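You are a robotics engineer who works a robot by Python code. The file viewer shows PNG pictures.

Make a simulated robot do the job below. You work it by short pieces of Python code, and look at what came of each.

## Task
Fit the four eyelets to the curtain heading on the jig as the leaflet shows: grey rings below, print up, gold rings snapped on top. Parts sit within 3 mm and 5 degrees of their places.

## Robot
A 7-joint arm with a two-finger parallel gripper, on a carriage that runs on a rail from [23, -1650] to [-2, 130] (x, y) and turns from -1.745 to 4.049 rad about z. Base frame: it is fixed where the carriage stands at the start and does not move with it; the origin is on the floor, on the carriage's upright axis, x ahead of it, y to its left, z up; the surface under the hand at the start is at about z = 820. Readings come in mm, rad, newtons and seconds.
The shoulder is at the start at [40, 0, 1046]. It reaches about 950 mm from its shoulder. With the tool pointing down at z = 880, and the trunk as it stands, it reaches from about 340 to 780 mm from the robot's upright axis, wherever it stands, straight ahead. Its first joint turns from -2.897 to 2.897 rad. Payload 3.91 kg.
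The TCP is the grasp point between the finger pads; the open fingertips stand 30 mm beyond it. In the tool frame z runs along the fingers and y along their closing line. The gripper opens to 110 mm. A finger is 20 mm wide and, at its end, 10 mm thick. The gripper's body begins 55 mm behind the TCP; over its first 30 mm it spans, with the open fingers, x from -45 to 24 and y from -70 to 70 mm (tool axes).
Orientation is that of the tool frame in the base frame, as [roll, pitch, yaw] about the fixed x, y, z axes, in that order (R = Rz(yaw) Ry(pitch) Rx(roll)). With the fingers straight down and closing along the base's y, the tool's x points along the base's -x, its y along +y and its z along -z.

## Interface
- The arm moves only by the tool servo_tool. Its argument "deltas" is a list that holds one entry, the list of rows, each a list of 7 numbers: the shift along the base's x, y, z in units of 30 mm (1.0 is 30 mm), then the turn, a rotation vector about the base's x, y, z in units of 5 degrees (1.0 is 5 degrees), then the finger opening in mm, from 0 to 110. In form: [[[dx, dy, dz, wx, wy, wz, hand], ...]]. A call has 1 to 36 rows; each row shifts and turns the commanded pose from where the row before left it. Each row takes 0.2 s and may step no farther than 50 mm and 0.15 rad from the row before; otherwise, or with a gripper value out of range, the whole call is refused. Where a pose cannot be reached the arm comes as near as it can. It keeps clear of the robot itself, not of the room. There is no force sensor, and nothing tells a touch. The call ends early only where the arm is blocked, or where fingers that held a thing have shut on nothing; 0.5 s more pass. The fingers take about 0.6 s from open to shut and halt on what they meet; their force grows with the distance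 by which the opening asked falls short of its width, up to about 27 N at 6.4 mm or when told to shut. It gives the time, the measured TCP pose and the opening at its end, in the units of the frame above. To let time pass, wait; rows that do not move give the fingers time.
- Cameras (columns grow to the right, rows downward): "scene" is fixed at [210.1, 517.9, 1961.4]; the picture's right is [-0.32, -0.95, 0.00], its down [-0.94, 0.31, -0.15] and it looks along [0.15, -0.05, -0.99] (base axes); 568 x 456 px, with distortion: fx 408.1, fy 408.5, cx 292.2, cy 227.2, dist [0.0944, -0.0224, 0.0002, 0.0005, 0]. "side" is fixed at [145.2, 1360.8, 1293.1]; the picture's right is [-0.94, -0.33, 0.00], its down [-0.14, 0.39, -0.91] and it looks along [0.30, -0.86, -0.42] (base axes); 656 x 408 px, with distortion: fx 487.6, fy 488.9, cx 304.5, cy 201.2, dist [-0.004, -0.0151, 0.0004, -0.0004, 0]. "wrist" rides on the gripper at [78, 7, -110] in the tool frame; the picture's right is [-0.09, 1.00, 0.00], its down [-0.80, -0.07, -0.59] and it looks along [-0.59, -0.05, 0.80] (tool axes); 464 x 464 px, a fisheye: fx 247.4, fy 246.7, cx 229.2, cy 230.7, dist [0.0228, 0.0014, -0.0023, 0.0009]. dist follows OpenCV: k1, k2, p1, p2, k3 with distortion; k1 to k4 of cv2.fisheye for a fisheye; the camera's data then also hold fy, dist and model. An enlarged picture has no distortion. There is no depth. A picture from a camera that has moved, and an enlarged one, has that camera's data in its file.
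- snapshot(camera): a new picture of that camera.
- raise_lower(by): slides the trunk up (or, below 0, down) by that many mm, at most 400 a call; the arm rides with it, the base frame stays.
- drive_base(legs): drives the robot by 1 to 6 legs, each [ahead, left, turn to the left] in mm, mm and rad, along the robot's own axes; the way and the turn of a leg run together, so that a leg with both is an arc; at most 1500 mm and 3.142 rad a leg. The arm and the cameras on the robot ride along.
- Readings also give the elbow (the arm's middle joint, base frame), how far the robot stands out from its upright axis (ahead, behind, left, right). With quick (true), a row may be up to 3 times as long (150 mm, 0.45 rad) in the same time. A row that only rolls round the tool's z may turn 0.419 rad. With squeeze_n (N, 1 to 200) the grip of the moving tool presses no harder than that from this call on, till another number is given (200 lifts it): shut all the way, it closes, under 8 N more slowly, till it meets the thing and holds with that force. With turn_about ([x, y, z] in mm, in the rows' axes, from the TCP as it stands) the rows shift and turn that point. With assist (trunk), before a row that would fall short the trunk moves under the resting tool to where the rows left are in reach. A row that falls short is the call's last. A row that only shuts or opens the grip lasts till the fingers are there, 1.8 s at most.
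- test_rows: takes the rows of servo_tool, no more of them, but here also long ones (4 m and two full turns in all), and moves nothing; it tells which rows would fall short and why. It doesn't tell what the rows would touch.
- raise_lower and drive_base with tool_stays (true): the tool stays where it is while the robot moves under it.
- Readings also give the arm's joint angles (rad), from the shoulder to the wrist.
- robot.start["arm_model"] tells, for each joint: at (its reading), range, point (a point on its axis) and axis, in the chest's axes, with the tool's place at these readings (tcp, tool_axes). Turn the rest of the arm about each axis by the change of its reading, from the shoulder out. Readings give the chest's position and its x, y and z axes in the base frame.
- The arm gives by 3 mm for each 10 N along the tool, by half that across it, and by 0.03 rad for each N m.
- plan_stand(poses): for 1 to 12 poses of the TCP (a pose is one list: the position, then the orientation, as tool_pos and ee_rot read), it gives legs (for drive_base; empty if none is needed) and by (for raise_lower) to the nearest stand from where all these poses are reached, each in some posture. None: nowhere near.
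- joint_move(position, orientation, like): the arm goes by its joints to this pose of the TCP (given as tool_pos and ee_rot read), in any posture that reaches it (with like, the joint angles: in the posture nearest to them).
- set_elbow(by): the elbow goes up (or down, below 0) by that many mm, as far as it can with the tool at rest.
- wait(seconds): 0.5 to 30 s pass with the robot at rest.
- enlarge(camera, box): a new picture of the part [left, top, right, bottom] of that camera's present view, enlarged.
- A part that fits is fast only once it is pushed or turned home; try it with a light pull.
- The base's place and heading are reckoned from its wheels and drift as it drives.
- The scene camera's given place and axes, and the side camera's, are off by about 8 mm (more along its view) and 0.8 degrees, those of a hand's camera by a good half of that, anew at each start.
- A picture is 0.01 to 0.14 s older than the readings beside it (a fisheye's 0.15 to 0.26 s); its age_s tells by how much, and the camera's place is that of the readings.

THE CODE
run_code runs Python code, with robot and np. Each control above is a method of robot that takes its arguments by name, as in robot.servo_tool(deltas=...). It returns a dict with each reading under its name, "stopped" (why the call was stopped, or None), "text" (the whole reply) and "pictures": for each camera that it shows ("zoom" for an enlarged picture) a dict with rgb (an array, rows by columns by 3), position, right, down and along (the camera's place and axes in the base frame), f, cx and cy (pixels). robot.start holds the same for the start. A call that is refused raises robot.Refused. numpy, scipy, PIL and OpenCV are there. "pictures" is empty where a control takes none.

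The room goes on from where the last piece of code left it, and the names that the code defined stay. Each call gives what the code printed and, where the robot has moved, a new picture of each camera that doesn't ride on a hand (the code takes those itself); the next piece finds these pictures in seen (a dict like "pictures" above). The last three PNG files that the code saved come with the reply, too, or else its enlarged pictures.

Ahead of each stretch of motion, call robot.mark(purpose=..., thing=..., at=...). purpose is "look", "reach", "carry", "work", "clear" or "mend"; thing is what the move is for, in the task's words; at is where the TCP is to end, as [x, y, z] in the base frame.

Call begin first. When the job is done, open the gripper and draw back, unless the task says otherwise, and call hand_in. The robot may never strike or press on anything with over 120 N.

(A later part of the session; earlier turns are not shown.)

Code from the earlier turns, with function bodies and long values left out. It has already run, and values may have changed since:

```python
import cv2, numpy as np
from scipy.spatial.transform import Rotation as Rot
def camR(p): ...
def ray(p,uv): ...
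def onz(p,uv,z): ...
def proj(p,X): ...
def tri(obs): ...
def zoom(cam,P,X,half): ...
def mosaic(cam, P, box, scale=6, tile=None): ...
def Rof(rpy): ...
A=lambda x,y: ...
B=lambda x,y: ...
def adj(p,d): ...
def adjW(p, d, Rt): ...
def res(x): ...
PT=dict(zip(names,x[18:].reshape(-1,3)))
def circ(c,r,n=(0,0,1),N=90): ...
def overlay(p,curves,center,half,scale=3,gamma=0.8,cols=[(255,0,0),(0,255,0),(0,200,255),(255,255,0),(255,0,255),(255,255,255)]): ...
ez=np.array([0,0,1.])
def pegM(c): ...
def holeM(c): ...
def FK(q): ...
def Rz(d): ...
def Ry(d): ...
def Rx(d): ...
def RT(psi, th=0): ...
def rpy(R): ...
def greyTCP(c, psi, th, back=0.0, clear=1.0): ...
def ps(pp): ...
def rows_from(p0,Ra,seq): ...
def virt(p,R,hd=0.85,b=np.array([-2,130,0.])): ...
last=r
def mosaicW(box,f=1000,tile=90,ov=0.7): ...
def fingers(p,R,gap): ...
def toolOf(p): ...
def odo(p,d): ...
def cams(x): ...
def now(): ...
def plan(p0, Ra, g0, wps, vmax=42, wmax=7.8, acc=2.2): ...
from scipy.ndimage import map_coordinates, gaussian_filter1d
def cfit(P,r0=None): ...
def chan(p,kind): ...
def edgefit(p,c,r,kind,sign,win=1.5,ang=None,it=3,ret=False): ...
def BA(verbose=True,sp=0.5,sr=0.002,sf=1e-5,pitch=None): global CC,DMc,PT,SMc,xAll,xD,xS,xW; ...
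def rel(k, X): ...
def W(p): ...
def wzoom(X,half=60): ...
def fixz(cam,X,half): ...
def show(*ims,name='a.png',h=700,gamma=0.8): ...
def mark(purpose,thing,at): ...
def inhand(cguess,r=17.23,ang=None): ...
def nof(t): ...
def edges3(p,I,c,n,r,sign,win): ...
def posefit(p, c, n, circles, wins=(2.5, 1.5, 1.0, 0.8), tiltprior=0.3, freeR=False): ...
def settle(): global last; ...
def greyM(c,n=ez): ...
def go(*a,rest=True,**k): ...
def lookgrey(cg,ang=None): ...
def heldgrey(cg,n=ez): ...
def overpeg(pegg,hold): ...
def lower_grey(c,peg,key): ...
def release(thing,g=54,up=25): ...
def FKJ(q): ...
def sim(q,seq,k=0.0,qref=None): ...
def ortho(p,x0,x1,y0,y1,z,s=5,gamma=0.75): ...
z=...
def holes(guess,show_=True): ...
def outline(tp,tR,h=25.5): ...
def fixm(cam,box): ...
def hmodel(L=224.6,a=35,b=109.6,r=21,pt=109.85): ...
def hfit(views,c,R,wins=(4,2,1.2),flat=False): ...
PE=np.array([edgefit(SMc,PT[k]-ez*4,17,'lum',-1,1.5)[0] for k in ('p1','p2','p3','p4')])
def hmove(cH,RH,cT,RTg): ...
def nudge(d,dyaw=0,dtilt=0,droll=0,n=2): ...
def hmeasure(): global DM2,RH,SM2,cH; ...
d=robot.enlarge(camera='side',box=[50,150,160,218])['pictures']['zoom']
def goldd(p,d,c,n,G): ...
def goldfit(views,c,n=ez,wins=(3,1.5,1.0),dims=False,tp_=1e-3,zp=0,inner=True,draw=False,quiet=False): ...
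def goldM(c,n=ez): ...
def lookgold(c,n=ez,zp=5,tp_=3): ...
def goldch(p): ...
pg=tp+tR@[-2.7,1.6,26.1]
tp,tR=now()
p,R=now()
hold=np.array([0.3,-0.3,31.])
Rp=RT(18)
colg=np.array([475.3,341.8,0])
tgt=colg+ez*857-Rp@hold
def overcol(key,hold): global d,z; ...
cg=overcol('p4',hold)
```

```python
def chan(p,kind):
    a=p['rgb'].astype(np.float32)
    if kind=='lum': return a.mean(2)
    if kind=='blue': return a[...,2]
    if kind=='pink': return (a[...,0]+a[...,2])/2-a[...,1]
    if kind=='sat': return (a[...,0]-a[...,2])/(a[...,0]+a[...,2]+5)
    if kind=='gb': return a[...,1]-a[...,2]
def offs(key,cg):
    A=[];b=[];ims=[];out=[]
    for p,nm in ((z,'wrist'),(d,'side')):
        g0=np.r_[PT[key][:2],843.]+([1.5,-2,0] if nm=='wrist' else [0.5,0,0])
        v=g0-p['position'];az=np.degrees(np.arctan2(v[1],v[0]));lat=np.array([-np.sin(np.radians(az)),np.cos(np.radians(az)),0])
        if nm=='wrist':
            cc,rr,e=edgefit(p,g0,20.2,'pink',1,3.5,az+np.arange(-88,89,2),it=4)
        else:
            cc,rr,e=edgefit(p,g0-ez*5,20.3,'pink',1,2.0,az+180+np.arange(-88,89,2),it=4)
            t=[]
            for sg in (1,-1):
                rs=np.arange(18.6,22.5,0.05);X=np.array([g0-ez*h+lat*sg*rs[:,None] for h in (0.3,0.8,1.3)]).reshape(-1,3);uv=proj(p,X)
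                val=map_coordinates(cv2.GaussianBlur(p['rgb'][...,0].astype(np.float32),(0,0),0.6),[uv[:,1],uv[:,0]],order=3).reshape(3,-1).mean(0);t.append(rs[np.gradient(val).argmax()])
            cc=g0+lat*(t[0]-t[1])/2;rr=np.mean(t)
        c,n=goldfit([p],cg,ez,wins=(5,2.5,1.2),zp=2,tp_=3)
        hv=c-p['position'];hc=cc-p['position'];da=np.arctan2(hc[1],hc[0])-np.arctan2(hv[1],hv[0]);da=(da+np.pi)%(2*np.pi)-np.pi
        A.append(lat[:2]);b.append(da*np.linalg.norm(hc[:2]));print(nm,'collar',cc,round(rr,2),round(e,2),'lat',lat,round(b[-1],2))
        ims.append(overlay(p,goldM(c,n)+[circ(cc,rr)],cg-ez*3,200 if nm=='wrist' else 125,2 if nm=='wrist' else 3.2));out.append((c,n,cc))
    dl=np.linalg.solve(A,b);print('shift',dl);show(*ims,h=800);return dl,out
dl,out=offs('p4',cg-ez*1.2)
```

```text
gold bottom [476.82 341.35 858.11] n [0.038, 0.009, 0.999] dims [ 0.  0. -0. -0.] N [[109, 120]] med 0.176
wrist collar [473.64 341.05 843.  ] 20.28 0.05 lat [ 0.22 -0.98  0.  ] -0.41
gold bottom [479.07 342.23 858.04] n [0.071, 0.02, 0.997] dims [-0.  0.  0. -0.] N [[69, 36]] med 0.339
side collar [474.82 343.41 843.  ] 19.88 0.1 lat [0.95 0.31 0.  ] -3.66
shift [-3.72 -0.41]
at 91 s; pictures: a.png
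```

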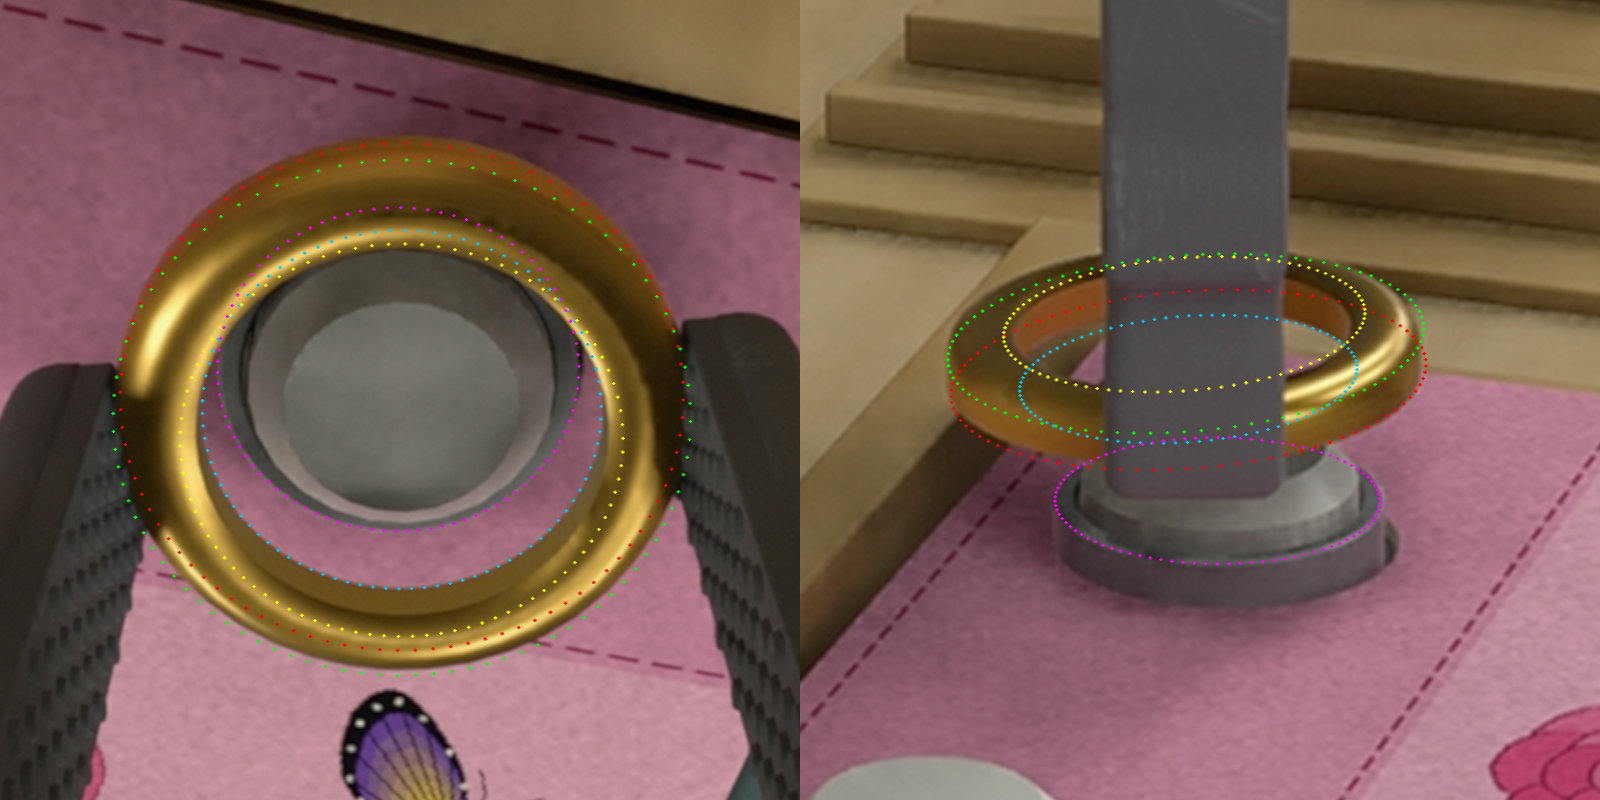

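```python
tp,tR=now(); o=tR@np.array([0,0,30.]); dR=Rot.from_rotvec(np.cross(nof([0.02,0.006]),ez)).as_matrix()
t1=tp+o+[-4.1,-0.5,-13.3]-dR@o
go([(t1+ez*7,dR@tR,0,3),(t1,dR@tR,0,0)],vmax=6)
hold=np.array([0.8,-0.3,30.2]); cg=overcol('p4',hold); dl,out=offs('p4',np.r_[cg[:2],845.])
```

```text
5 rows; t 92.7 stopped None pos [472.14 342.21 874.23] read [473.8, 341.9, 874.8] err [-0.78  1.61 -2.72] deg [ 0.02  0.23 -0.11] gap 55.4 q [-0.41, 1.028, -1.222, 1.937, -1.997, -1.086, -0.805] chest z 1045.5
tool [472.02 342.36 874.25] [473.7, 342.0, 874.9] 55.4
gold bottom [473.06 342.83 844.74] n [-0.025, -0.01, 1.0] dims [-0. -0.  0. -0.] N [[78, 120]] med 0.292
wrist collar [474.4  343.53 843.  ] 19.71 0.04 lat [ 0.24 -0.97  0.  ] -0.39
gold bottom [473.81 342.86 844.96] n [0.005, 0.045, 0.999] dims [-0.  0. -0. -0.] N [[61, 60]] med 0.29
side collar [475.23 343.54 843.  ] 19.5 0.24 lat [0.95 0.31 0.  ] 1.56
shift [1.4  0.75]
at 93 s; pictures: scene, side, a.png
```

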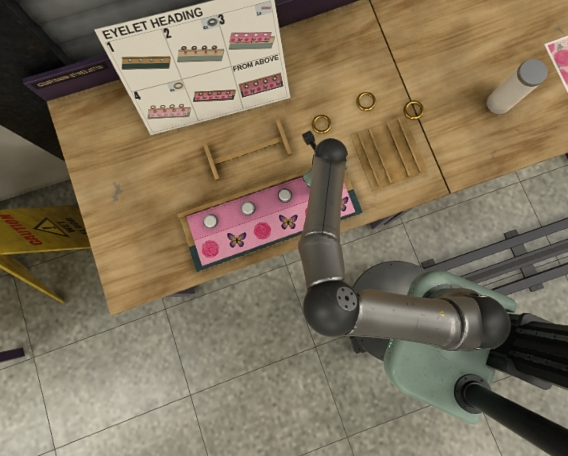

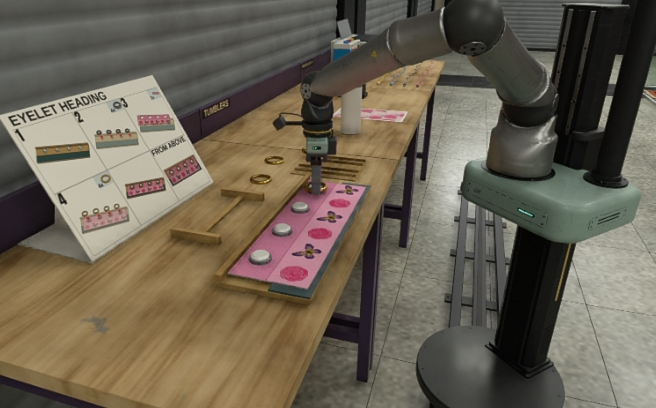

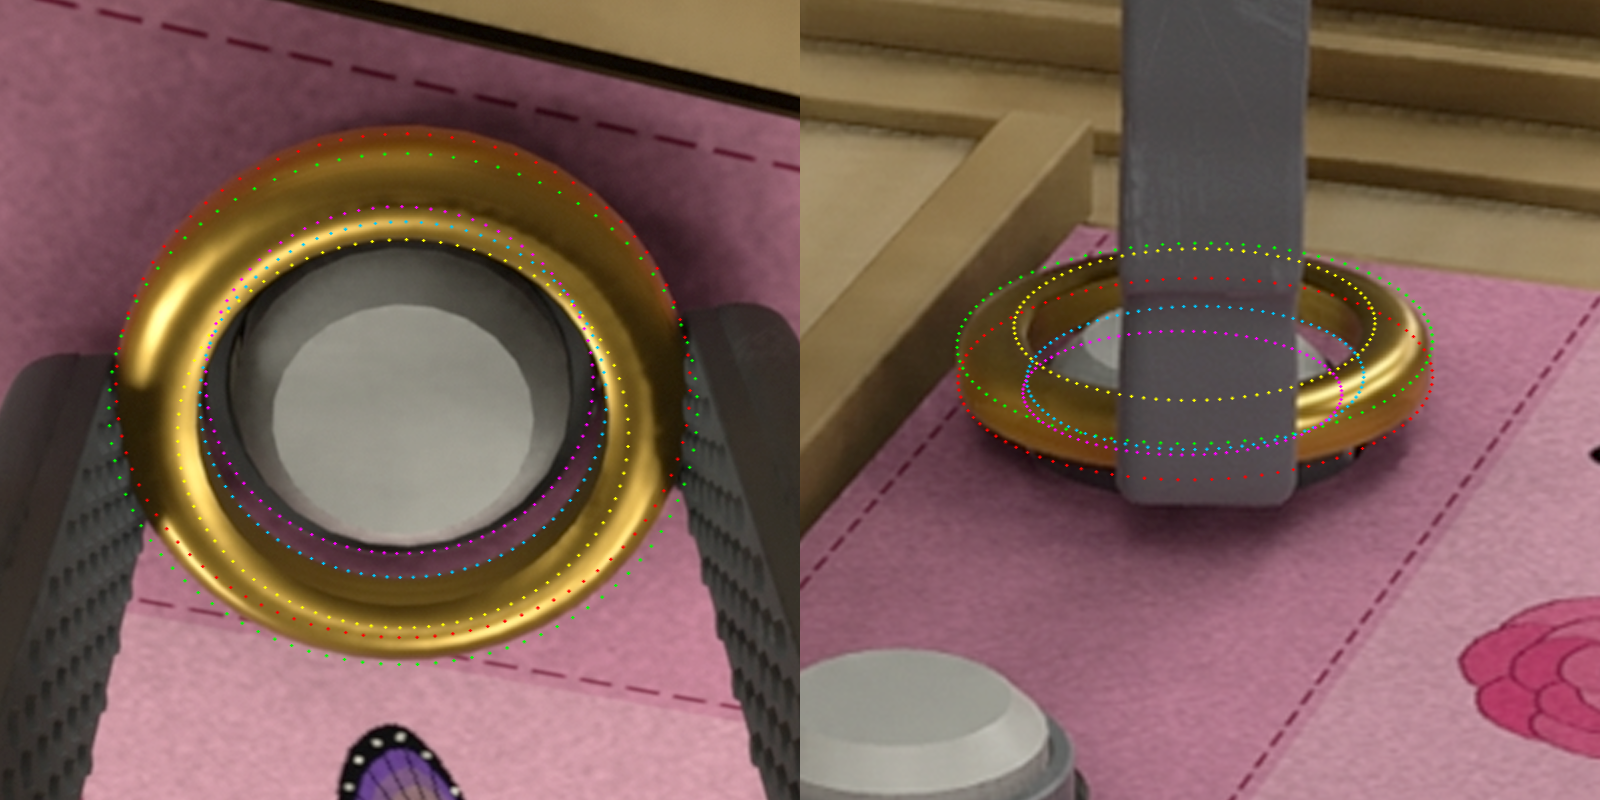

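```python
tp,tR=now()
go([(tp+[0.7,0.55,-0.8],tR,0,0.3,1),(tp+[0.7,0.55,-7.4],tR,0,0)],vmax=4,acc=1)
cg=overcol('p4',hold)
c,n=goldfit([d],np.array([474.7,343.6,838.]),ez,tp_=3,zp=0.1)
show(overlay(z,[],cg-ez*3,200,2),overlay(d,goldM(np.array([474.7,343.6,837.8])),cg,125,3.2),h=800)
```

```text
4 rows; t 94.3 stopped None pos [472.51 341.23 869.44] read [473.5, 342.2, 869.1] err [-0.21 -1.69  2.59] deg [-0.08 -0.1  -0.02] gap 55.4 q [-0.405, 1.037, -1.211, 1.936, -1.988, -1.079, -0.808] chest z 1045.5
tool [472.53 341.07 869.42] [473.5, 342.1, 869.1] 55.4
gold bottom [480.87 323.67 828.93] n [0.012, -0.005, 1.0] dims [-0.  0.  0. -0.] N [[89, 28]] med 0.204
at 95 s; pictures: scene, side, a.png
```

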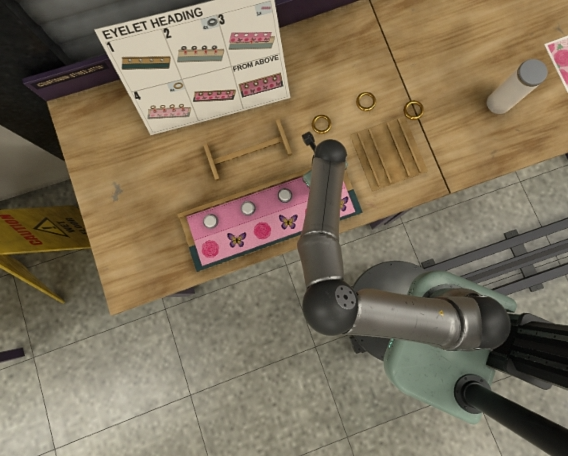

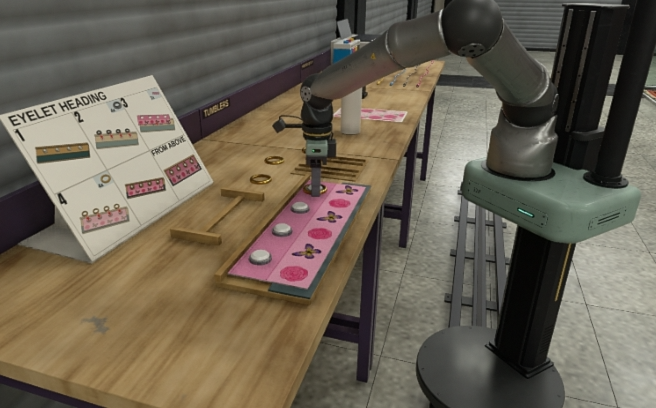

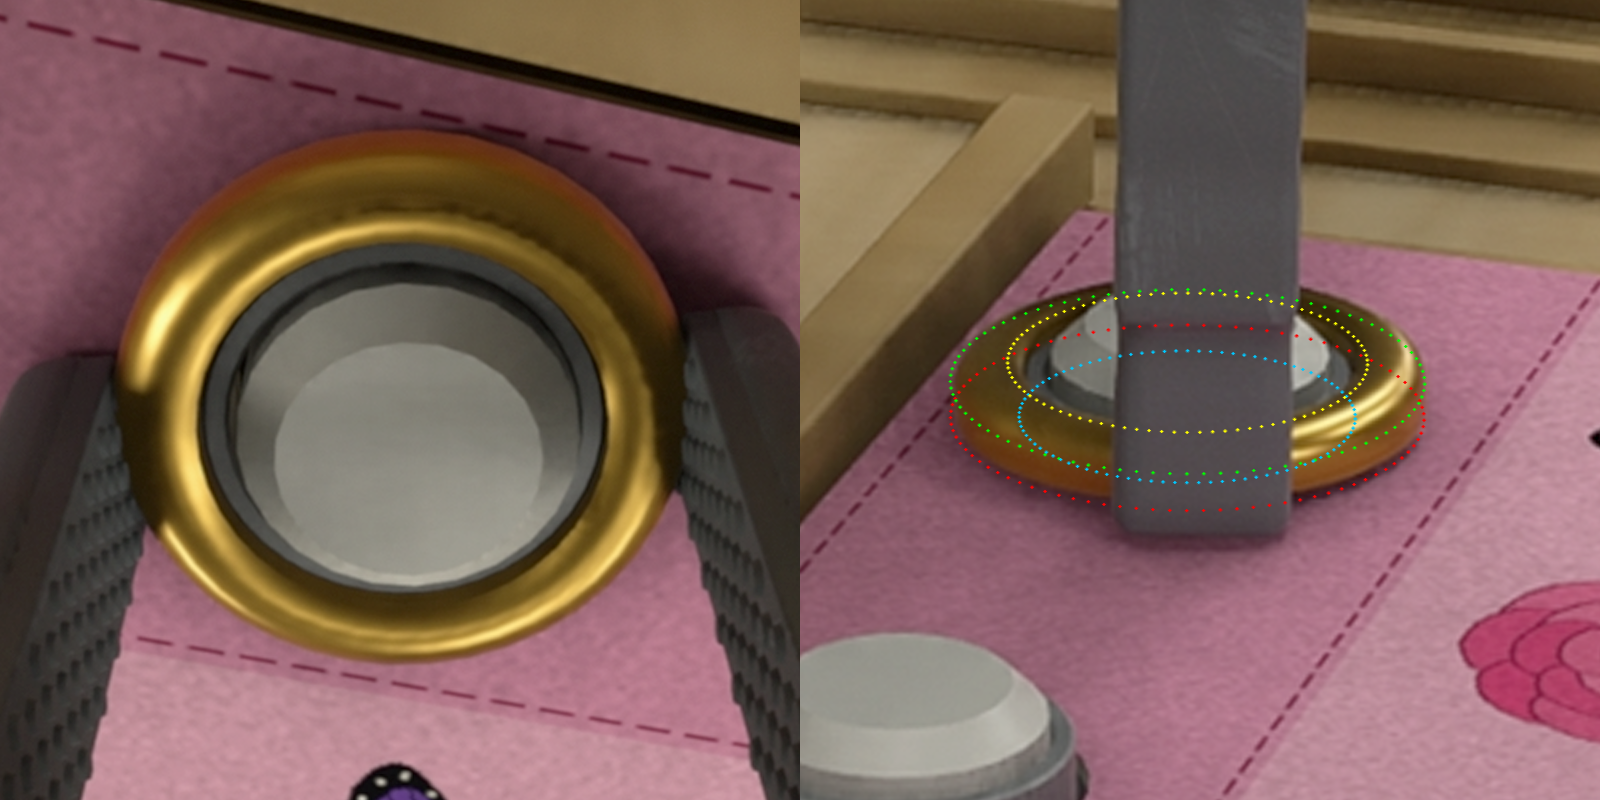

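```python
zA,dA=z,d
tp,tR=now(); mark('work','gold ring',tp-ez*1.5)
go([(tp-ez*6,tR,0,0)],vmax=2.5,acc=1)
def seatview(key,cc):
    global z,d
    z=wzoom(cc,68); d=fixz('side',cc,54)
    print('tool',z['tp'],last['tool_pos'],last['finger_gap'])
    show(overlay(z,[],cc,200,2),overlay(d,goldM(cc),cc,125,3.2),h=800)
c4s=np.array([474.7,343.6,837.8]); seatview('p4',c4s)
```

```text
4 rows; t 95.7 stopped None pos [472.29 340.57 868.04] read [473.4, 342.1, 868.6] err [-0.24 -0.51  4.62] deg [-0.07 -0.23  0.05] gap 55.2 q [-0.407, 1.037, -1.208, 1.937, -1.984, -1.072, -0.81] chest z 1045.4
tool [472.35 340.59 867.95] [473.4, 342.1, 868.6] 55.2
at 96 s; pictures: scene, side, a.png
```

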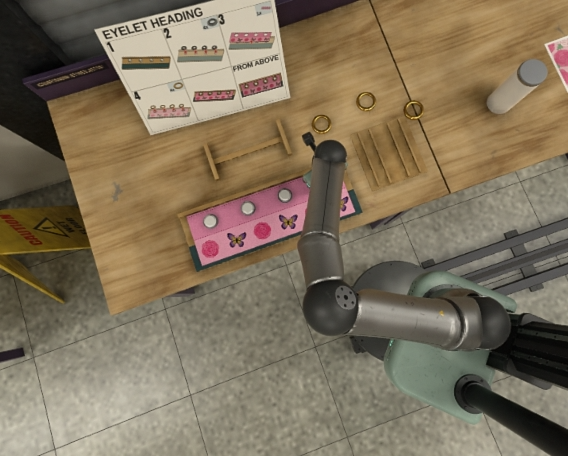

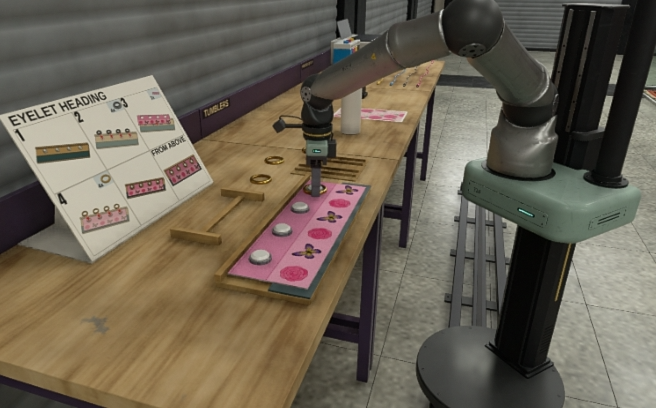

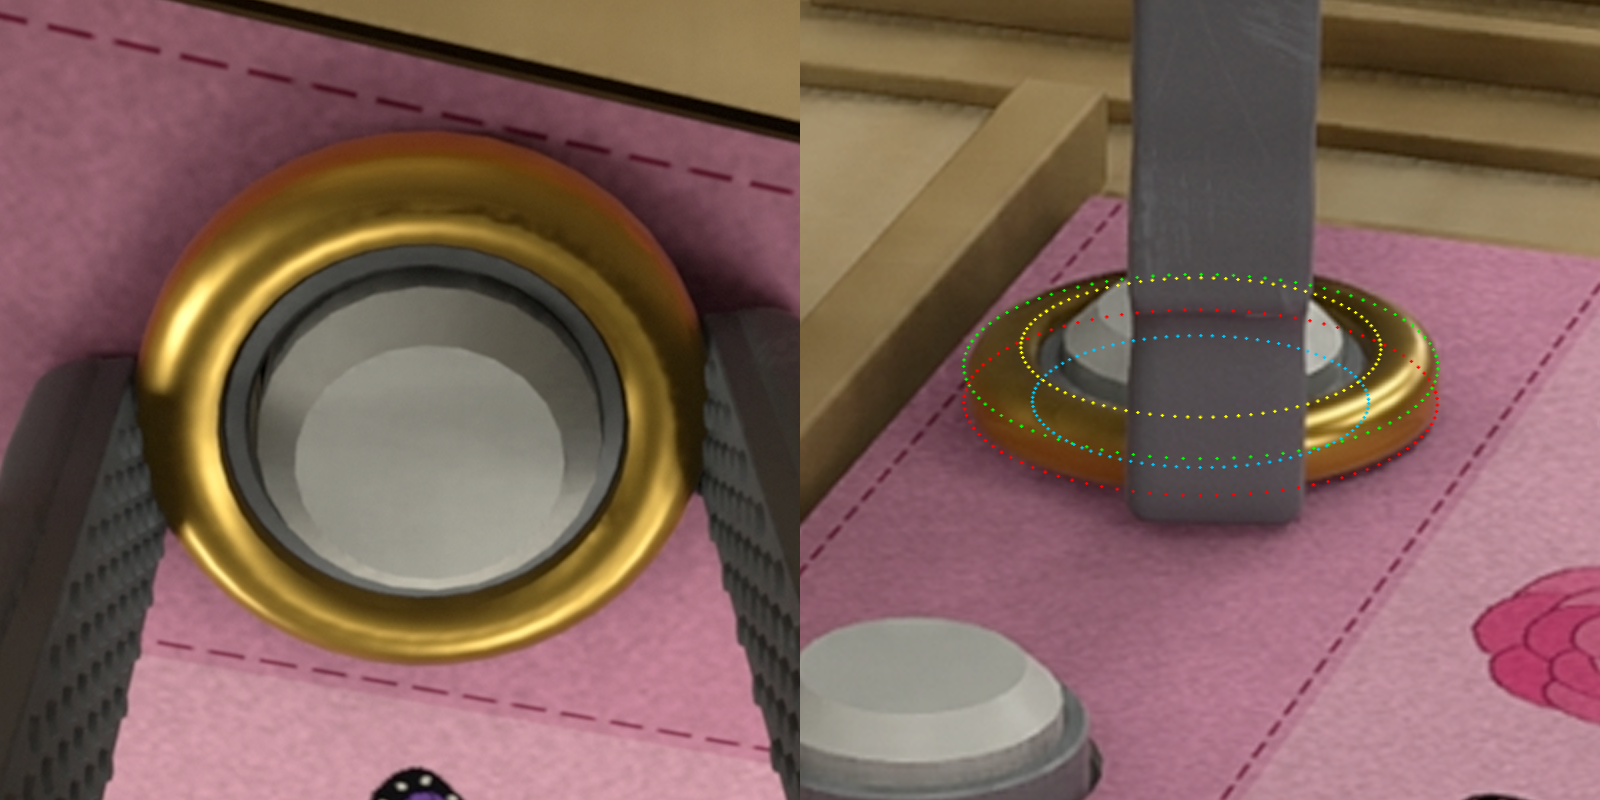

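```python
zB,dB=z,d
tp,tR=now(); mark('work','gold ring',tp+ez*3)
go([(tp+ez*10.3,tR,0,0)],vmax=4,acc=1)
seatview('p4',c4s)
```

```text
4 rows; t 97.3 stopped None pos [473.23 341.22 871.97] read [473.0, 342.1, 872.8] err [ 0.89  0.63 -6.27] deg [0.17 0.06 0.01] gap 55.2 q [-0.41, 1.03, -1.215, 1.937, -1.993, -1.077, -0.805] chest z 1045.1
tool [473.31 341.22 871.89] [473.0, 342.1, 872.7] 55.2
at 98 s; pictures: scene, side, a.png
```

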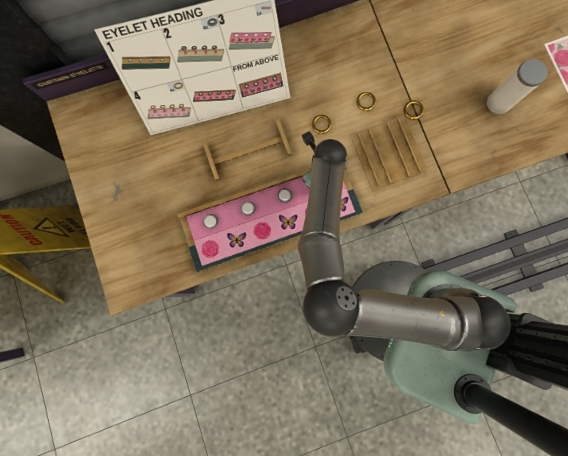

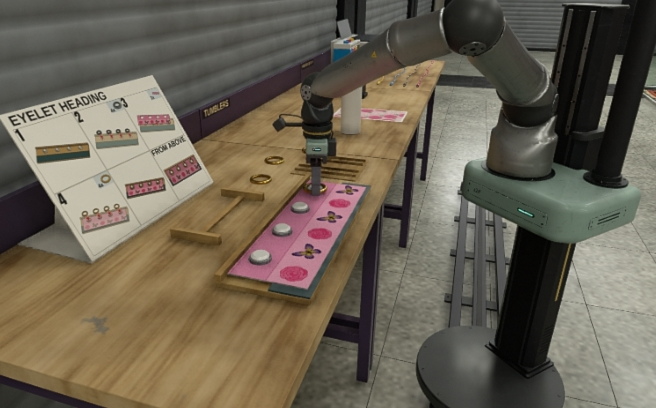

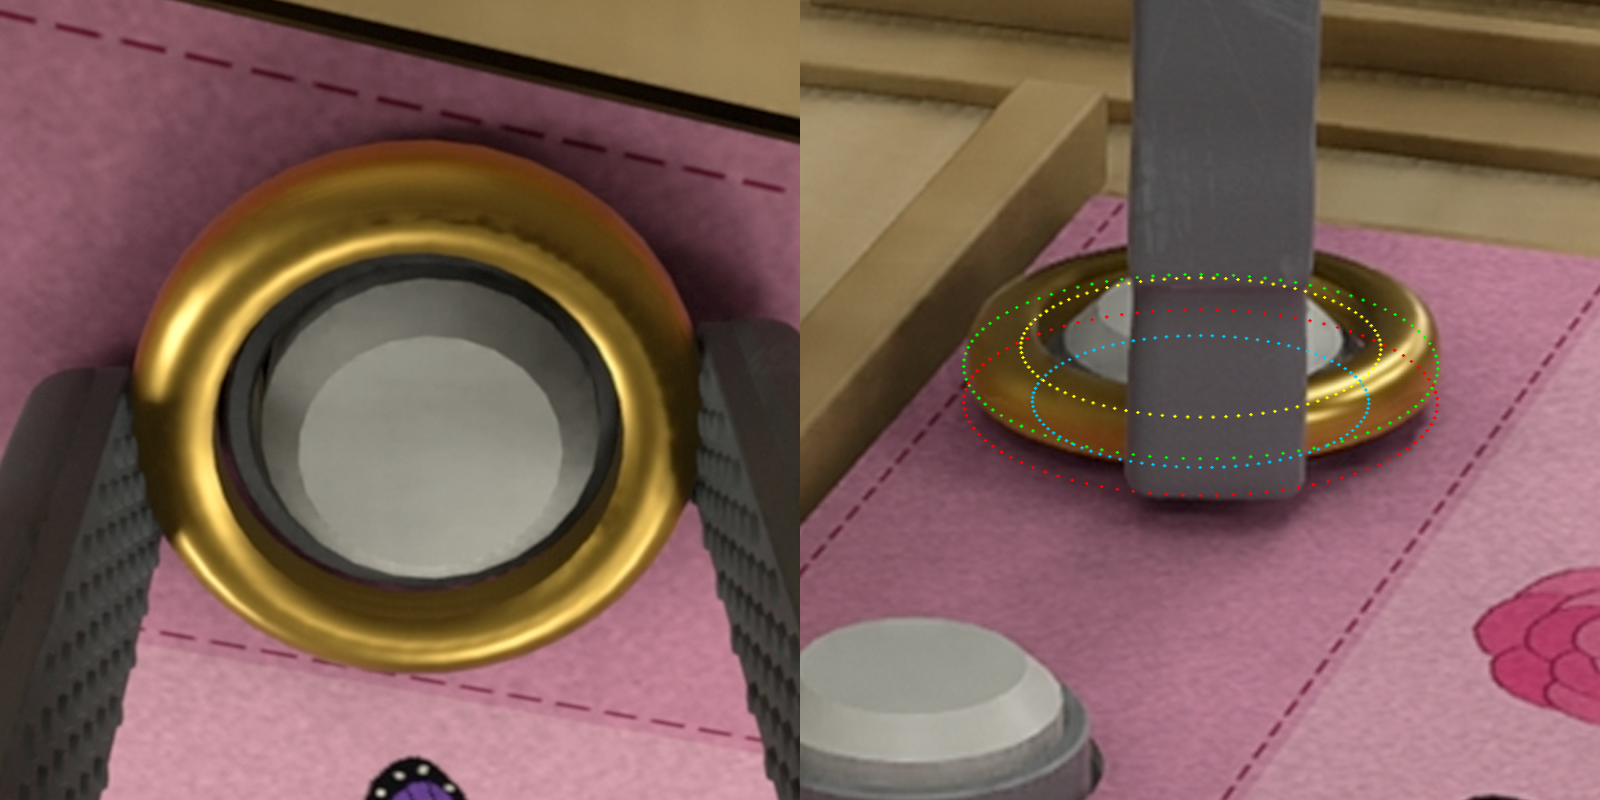

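```python
tp,tR=now(); mark('mend','gold ring',tp-ez*1)
go([(tp+ez*11,tR,0,0)],vmax=8,acc=1,rest=False)
tp,tR=now()
go([(tp-ez*14,tR,0,0)],vmax=6,acc=1.5,tail=[64],rest=False)
tp,tR=now()
go([(tp+ez*2.2,tR,64,0)],vmax=3,acc=1)
seatview('p4',c4s); zC,dC=z,d
```

```text
3 rows; t 98.7 stopped None pos [471.72 343.25 882.08] read [473.3, 342.7, 881.8] err [-1.59  2.04 -0.81] deg [-0.07  0.05  0.02] gap 55.2 q [-0.419, 1.014, -1.232, 1.934, -2.016, -1.091, -0.791] chest z 1045.3
5 rows; t 100.2 stopped None pos [474.32 343.14 868.98] read [475.0, 343.1, 870.4] err [ 2.6  -0.11  0.9 ] deg [-0.16  0.04 -0.08] gap 64.4 q [-0.405, 1.033, -1.206, 1.93, -1.995, -1.075, -0.796] chest z 1045.2
2 rows; t 100.8 stopped None pos [472.28 343.08 871.78] read [473.1, 342.4, 871.4] err [-2.03 -0.06  0.6 ] deg [0.07 0.02 0.  ] gap 64.4 q [-0.408, 1.028, -1.211, 1.934, -2.0, -1.075, -0.796] chest z 1045.3
tool [472.34 342.97 871.61] [473.2, 342.3, 871.3] 64.4
at 101 s; pictures: scene, side, a.png
```

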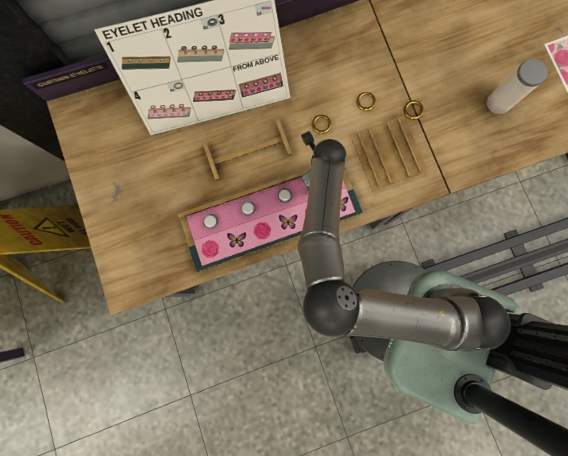

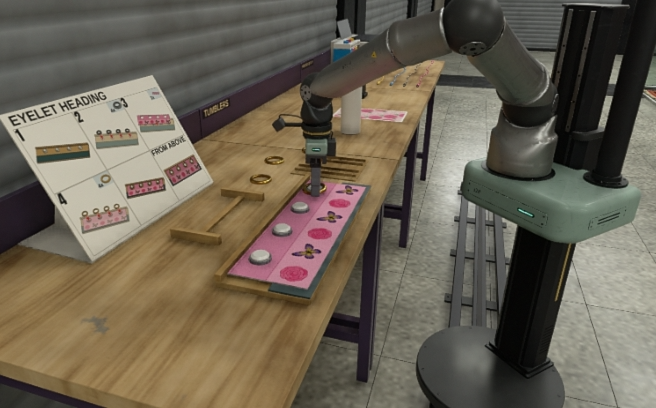

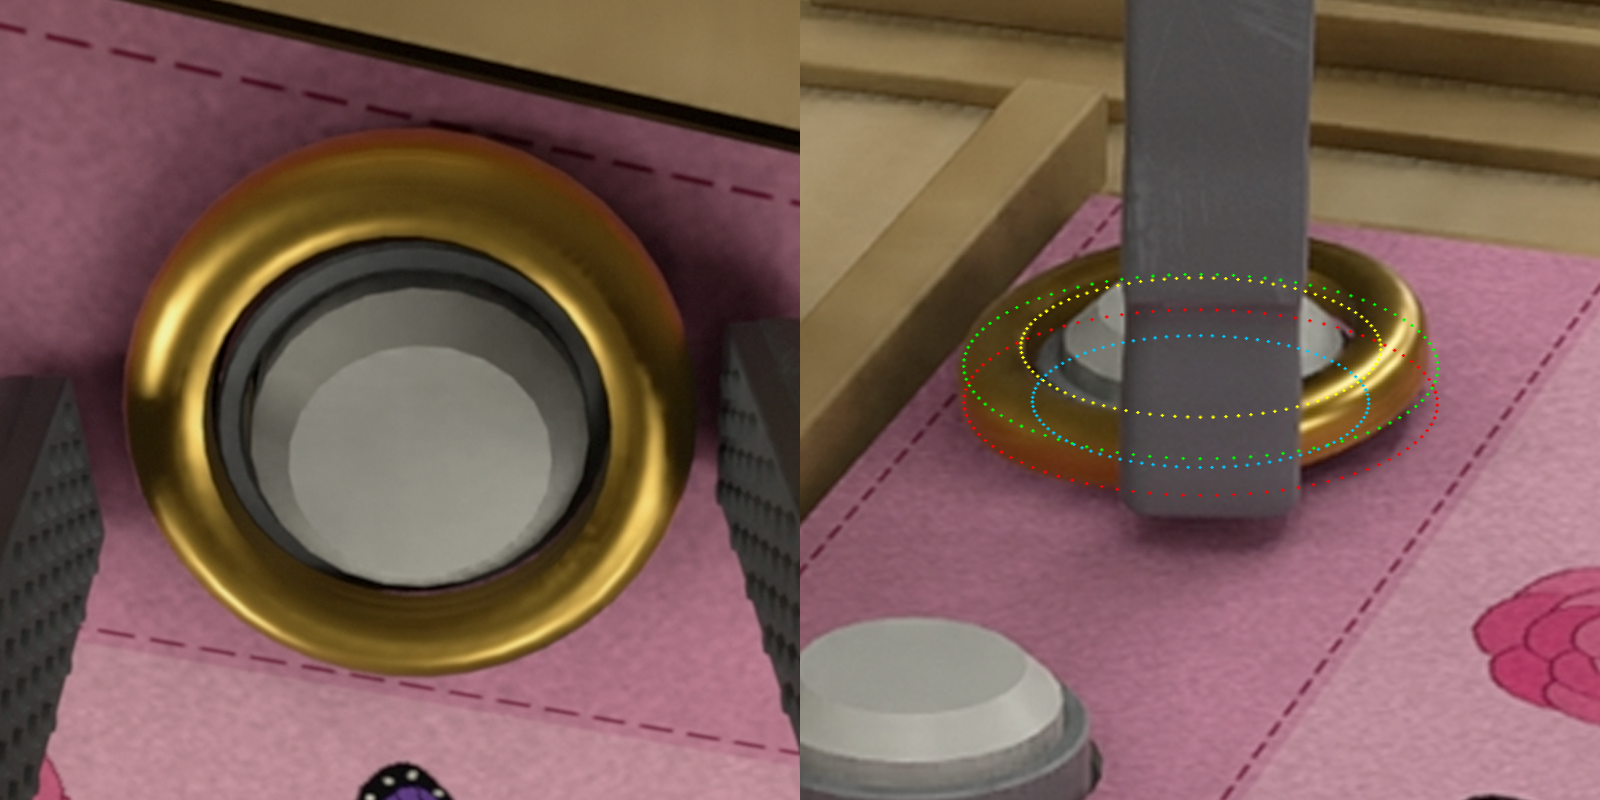

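```python
PEG={k:np.r_[PE[i][:2]-[0.2,0],850.7] for i,k in enumerate(('p1','p2','p3','p4'))}
def tie(z,key):
    # shift the hand camera so that the peg's top falls where the fixed cameras have it
    best=None
    for sg in (-1,1):
        c,rr,e=edgefit(z,PEG[key]+[0,-1,0],13,'lum',sg,3.0,it=5)
        if best is None or e+abs(rr-13)*0.1<best[2]+abs(best[1]-13)*0.1: best=(c,rr,e)
    c,rr,e=best; c2=z['position']+(c-z['position'])*12.9/rr
    dl=PEG[key]-(c+c2)/2; print('peg',c,round(rr,2),round(e,3),'tie',dl)
    return dict(z,position=z['position']+dl,tp=z['tp']+dl)
for nm,(zz,dd),n0 in (('seat',(zA,dA),ez),('press',(zB,dB),ez),('now',(zC,dC),nof([0.08,0.05]))):
    zt=tie(zz,'p4'); c,n=goldfit([zt,dd],c4s+ez*(2.5 if nm=='now' else 1),n0,tp_=1); print(nm,'tcp',zt['tp'],'hold',zt['tR'].T@(c-zt['tp']))
show(overlay(zt,goldM(c,n),c,200,2),overlay(dd,goldM(c,n)+fingers(zt['tp'],zt['tR'],64.4),c,125,3.2),h=800)
```

```text
peg [473.77 340.86 850.7 ] 13.38 0.195 tie [-0.79  2.52 -2.33]
gold bottom [473.19 344.27 839.11] n [0.028, 0.031, 0.999] dims [-0. -0.  0. -0.] N [[51, 120], [48, 31]] med 0.24
seat tcp [471.74 343.59 867.1 ] hold [ 1.2  -0.17 28.01]
peg [474.19 340.42 850.7 ] 13.3 0.184 tie [-0.99  3.01 -1.94]
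gold bottom [473.04 344.24 838.78] n [0.03, 0.04, 0.999] dims [-0. -0.  0. -0.] N [[50, 117], [45, 32]] med 0.215
press tcp [471.36 343.6  866.01] hold [ 1.36 -0.14 27.25]
peg [474.03 341.34 850.7 ] 13.31 0.224 tie [-0.85  2.06 -2.01]
gold bottom [473.51 344.63 839.47] n [0.013, 0.089, 0.996] dims [-0.  0. -0. -0.] N [[67, 118], [49, 24]] med 0.279
now tcp [471.5  345.04 869.6 ] hold [ 1.41  0.98 30.15]
at 101 s; pictures: a.png
```

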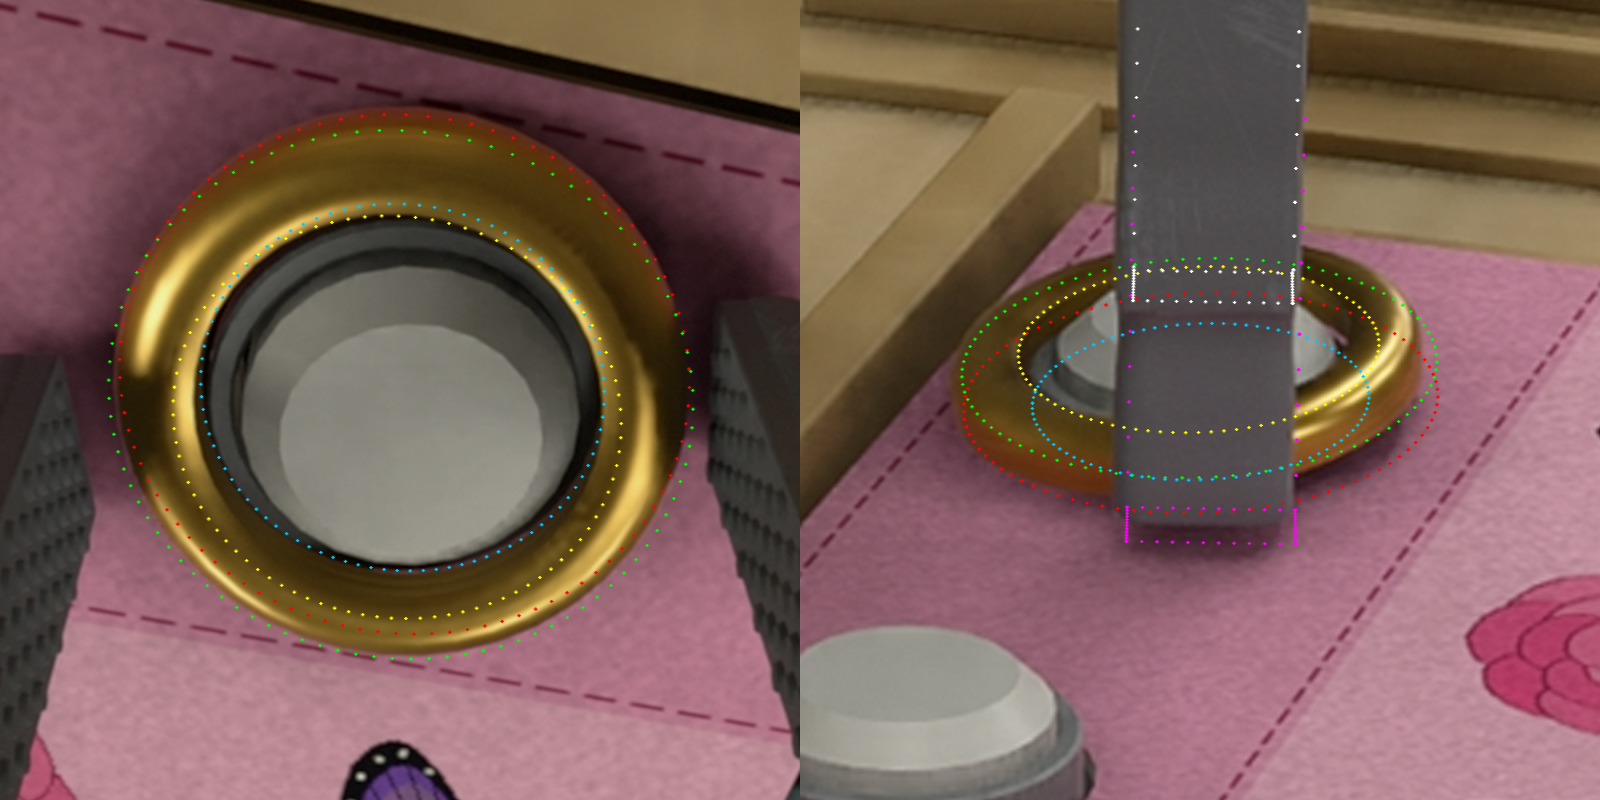

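```python
tp,tR=now()
go([(tp+tR@[0,1.5,-1.3],tR,64,0)],vmax=3,acc=1,tail=[0],sq=6)
seatview('p4',c4s)
```

```text
3 rows; t 102.8 stopped None pos [473.6  340.3  871.98] read [473.2, 342.4, 872.8] err [ 0.81 -1.24 -0.93] deg [-0.04 -0.03 -0.01] gap 56.4 q [-0.407, 1.026, -1.213, 1.934, -2.002, -1.077, -0.798] chest z 1045.3
tool [473.6  340.4  871.99] [473.2, 342.4, 872.8] 56.2
at 103 s; pictures: scene, side, a.png
```

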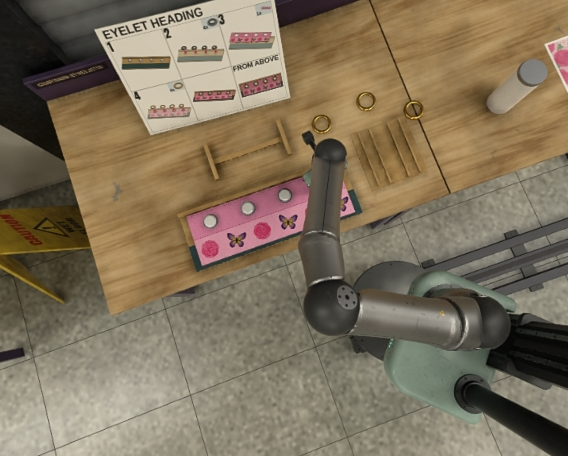

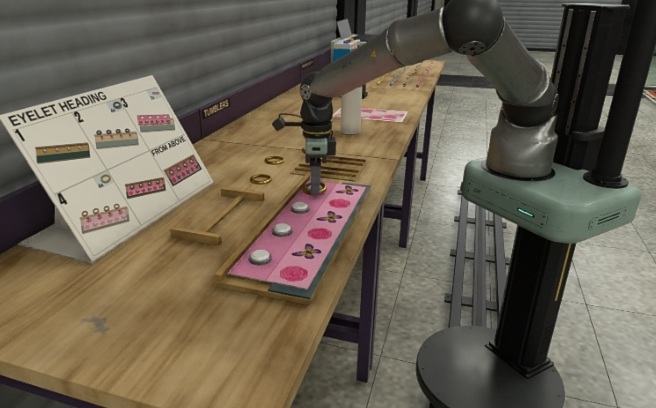

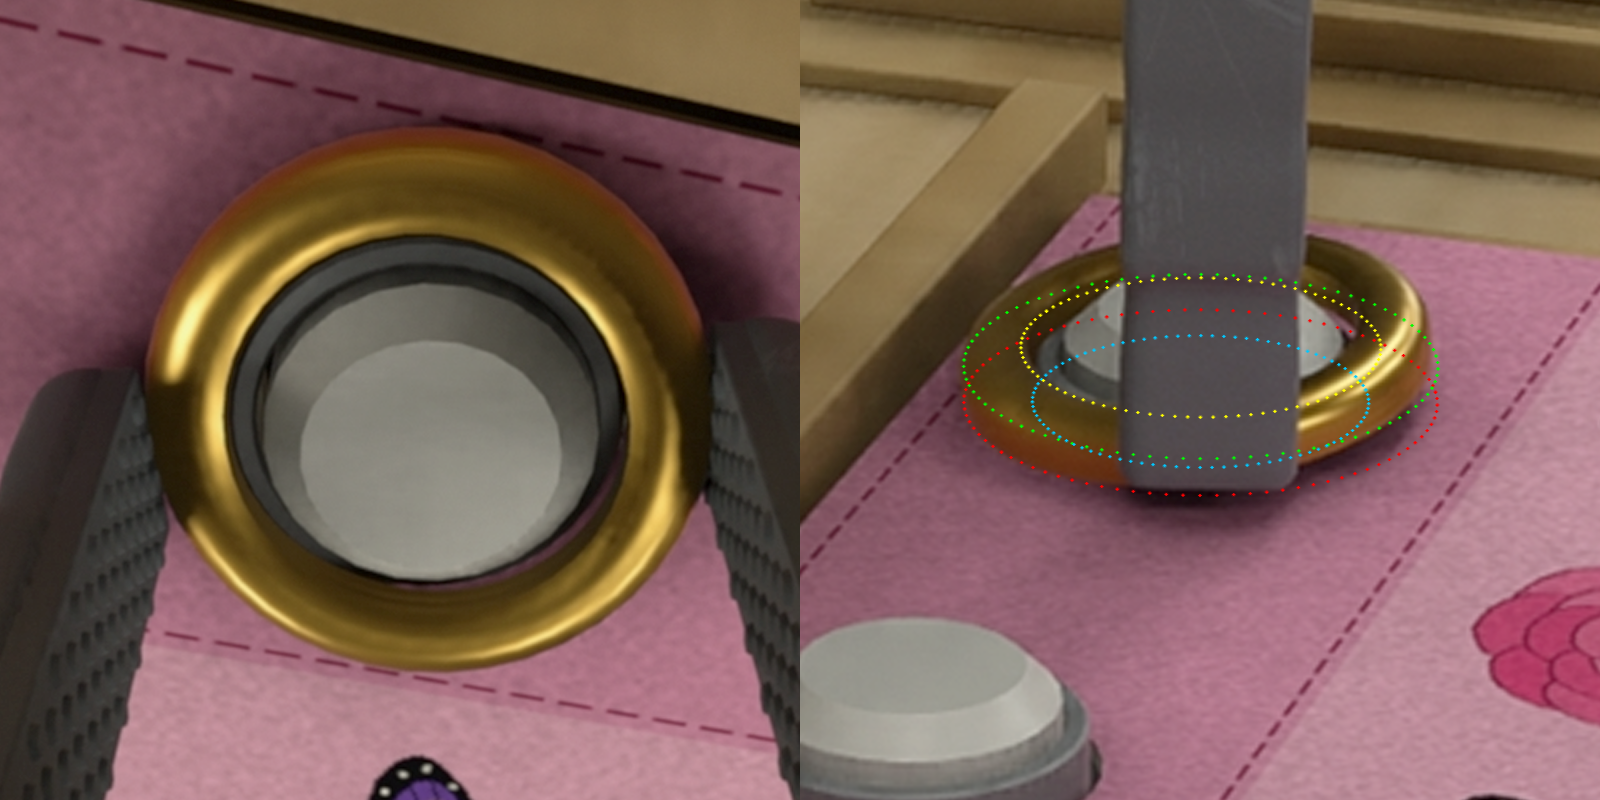

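```python
tp,tR=now()
go([(tp+tR@[-1.1,0.2,0],tR,0,0),(tp+tR@[-1.1,0.2,1.6],tR,0,0)],vmax=1.4,acc=1,tail=[64])
seatview('p4',c4s)
```

```text
4 rows; t 104.3 stopped None pos [472.12 340.48 871.01] read [472.7, 341.2, 871.3] err [-0.51  0.61  0.64] deg [ 0.07  0.03 -0.04] gap 63.8 q [-0.407, 1.026, -1.21, 1.939, -1.998, -1.073, -0.801] chest z 1045.3
tool [472.13 340.35 871.01] [472.8, 341.1, 871.3] 63.8
at 105 s; pictures: scene, side, a.png
```

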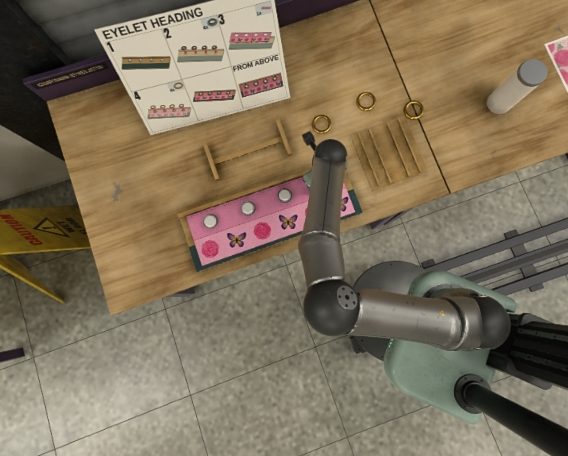

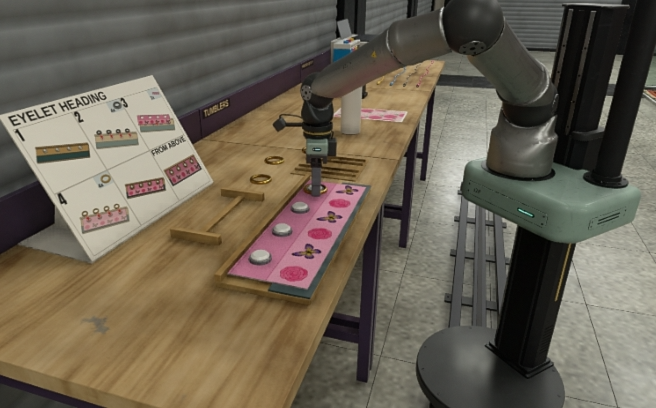

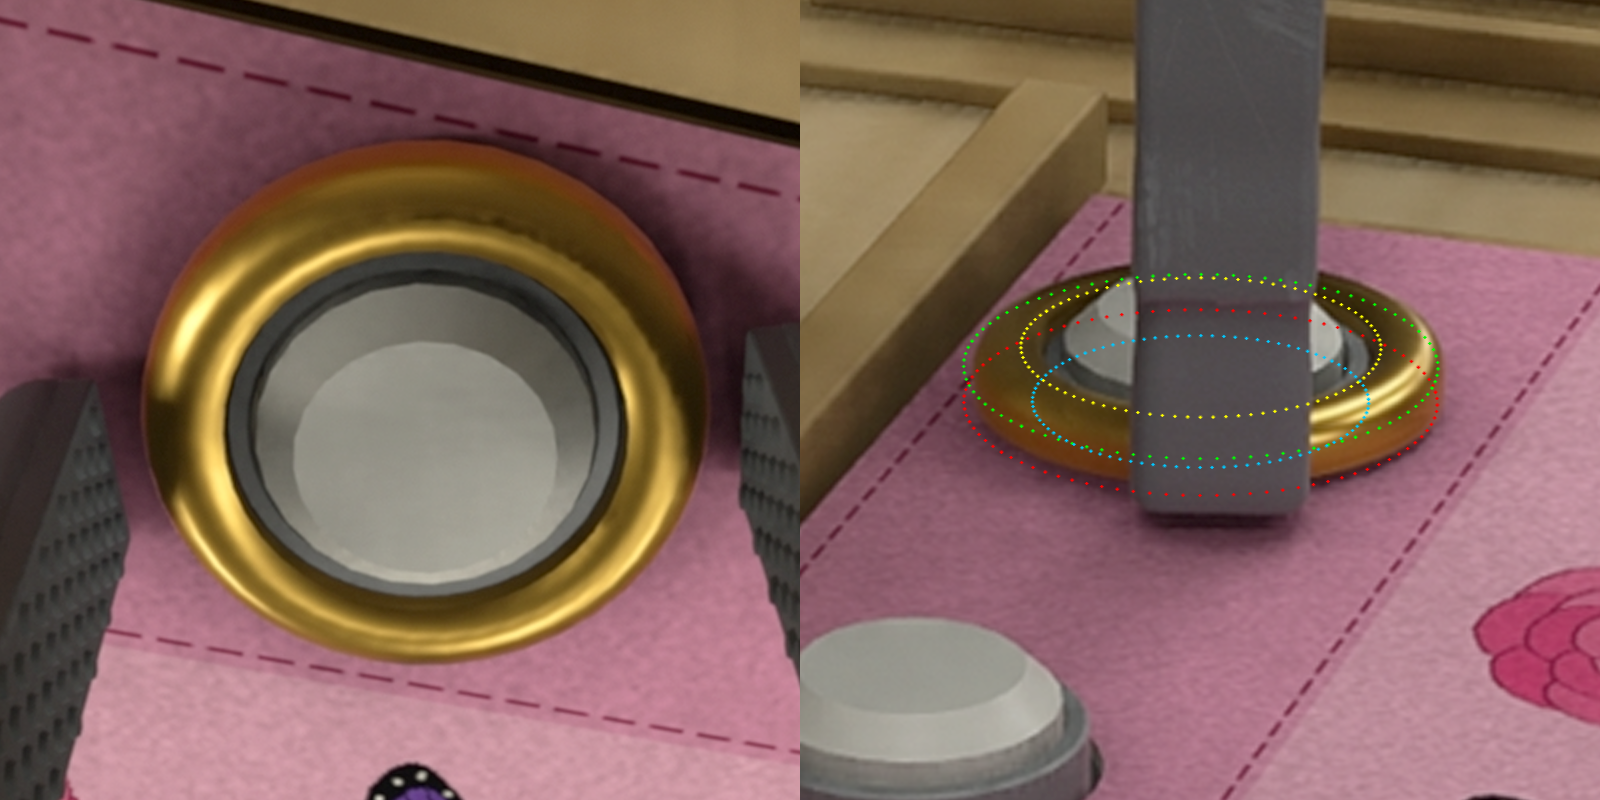

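```python
zD,dD=z,d
tp,tR=now(); mark('work','gold ring',[474.5,342,875])
go([(tp+tR@[1.7,0,-8],tR,64,0)],vmax=8,acc=1,tail=[42],sq=200)
print(last['tool_pos'],last['finger_gap']); z0=last['tool_pos'][2]
tp,tR=now()
go([(tp-ez*12.5,tR,42,0)],vmax=3.5,acc=1)
seatview('p4',c4s)
```

```text
4 rows; t 106.0 stopped None pos [472.   341.45 878.58] read [474.6, 341.7, 879.4] err [-1.65  0.61 -0.45] deg [-0.09 -0.04 -0.05] gap 42.1 q [-0.41, 1.014, -1.223, 1.934, -2.016, -1.084, -0.792] chest z 1045.3
[474.7, 341.7, 879.3] 42.1
5 rows; t 107.6 stopped None pos [474.58 340.31 874.77] read [474.2, 340.1, 876.0] err [ 2.59 -1.04  8.69] deg [ 0.1  -0.14  0.09] gap 42.1 q [-0.408, 1.033, -1.222, 1.932, -1.993, -1.086, -0.803] chest z 1047.4
tool [474.64 340.36 874.78] [474.2, 340.2, 876.0] 42.1
at 108 s; pictures: scene, side, a.png
```

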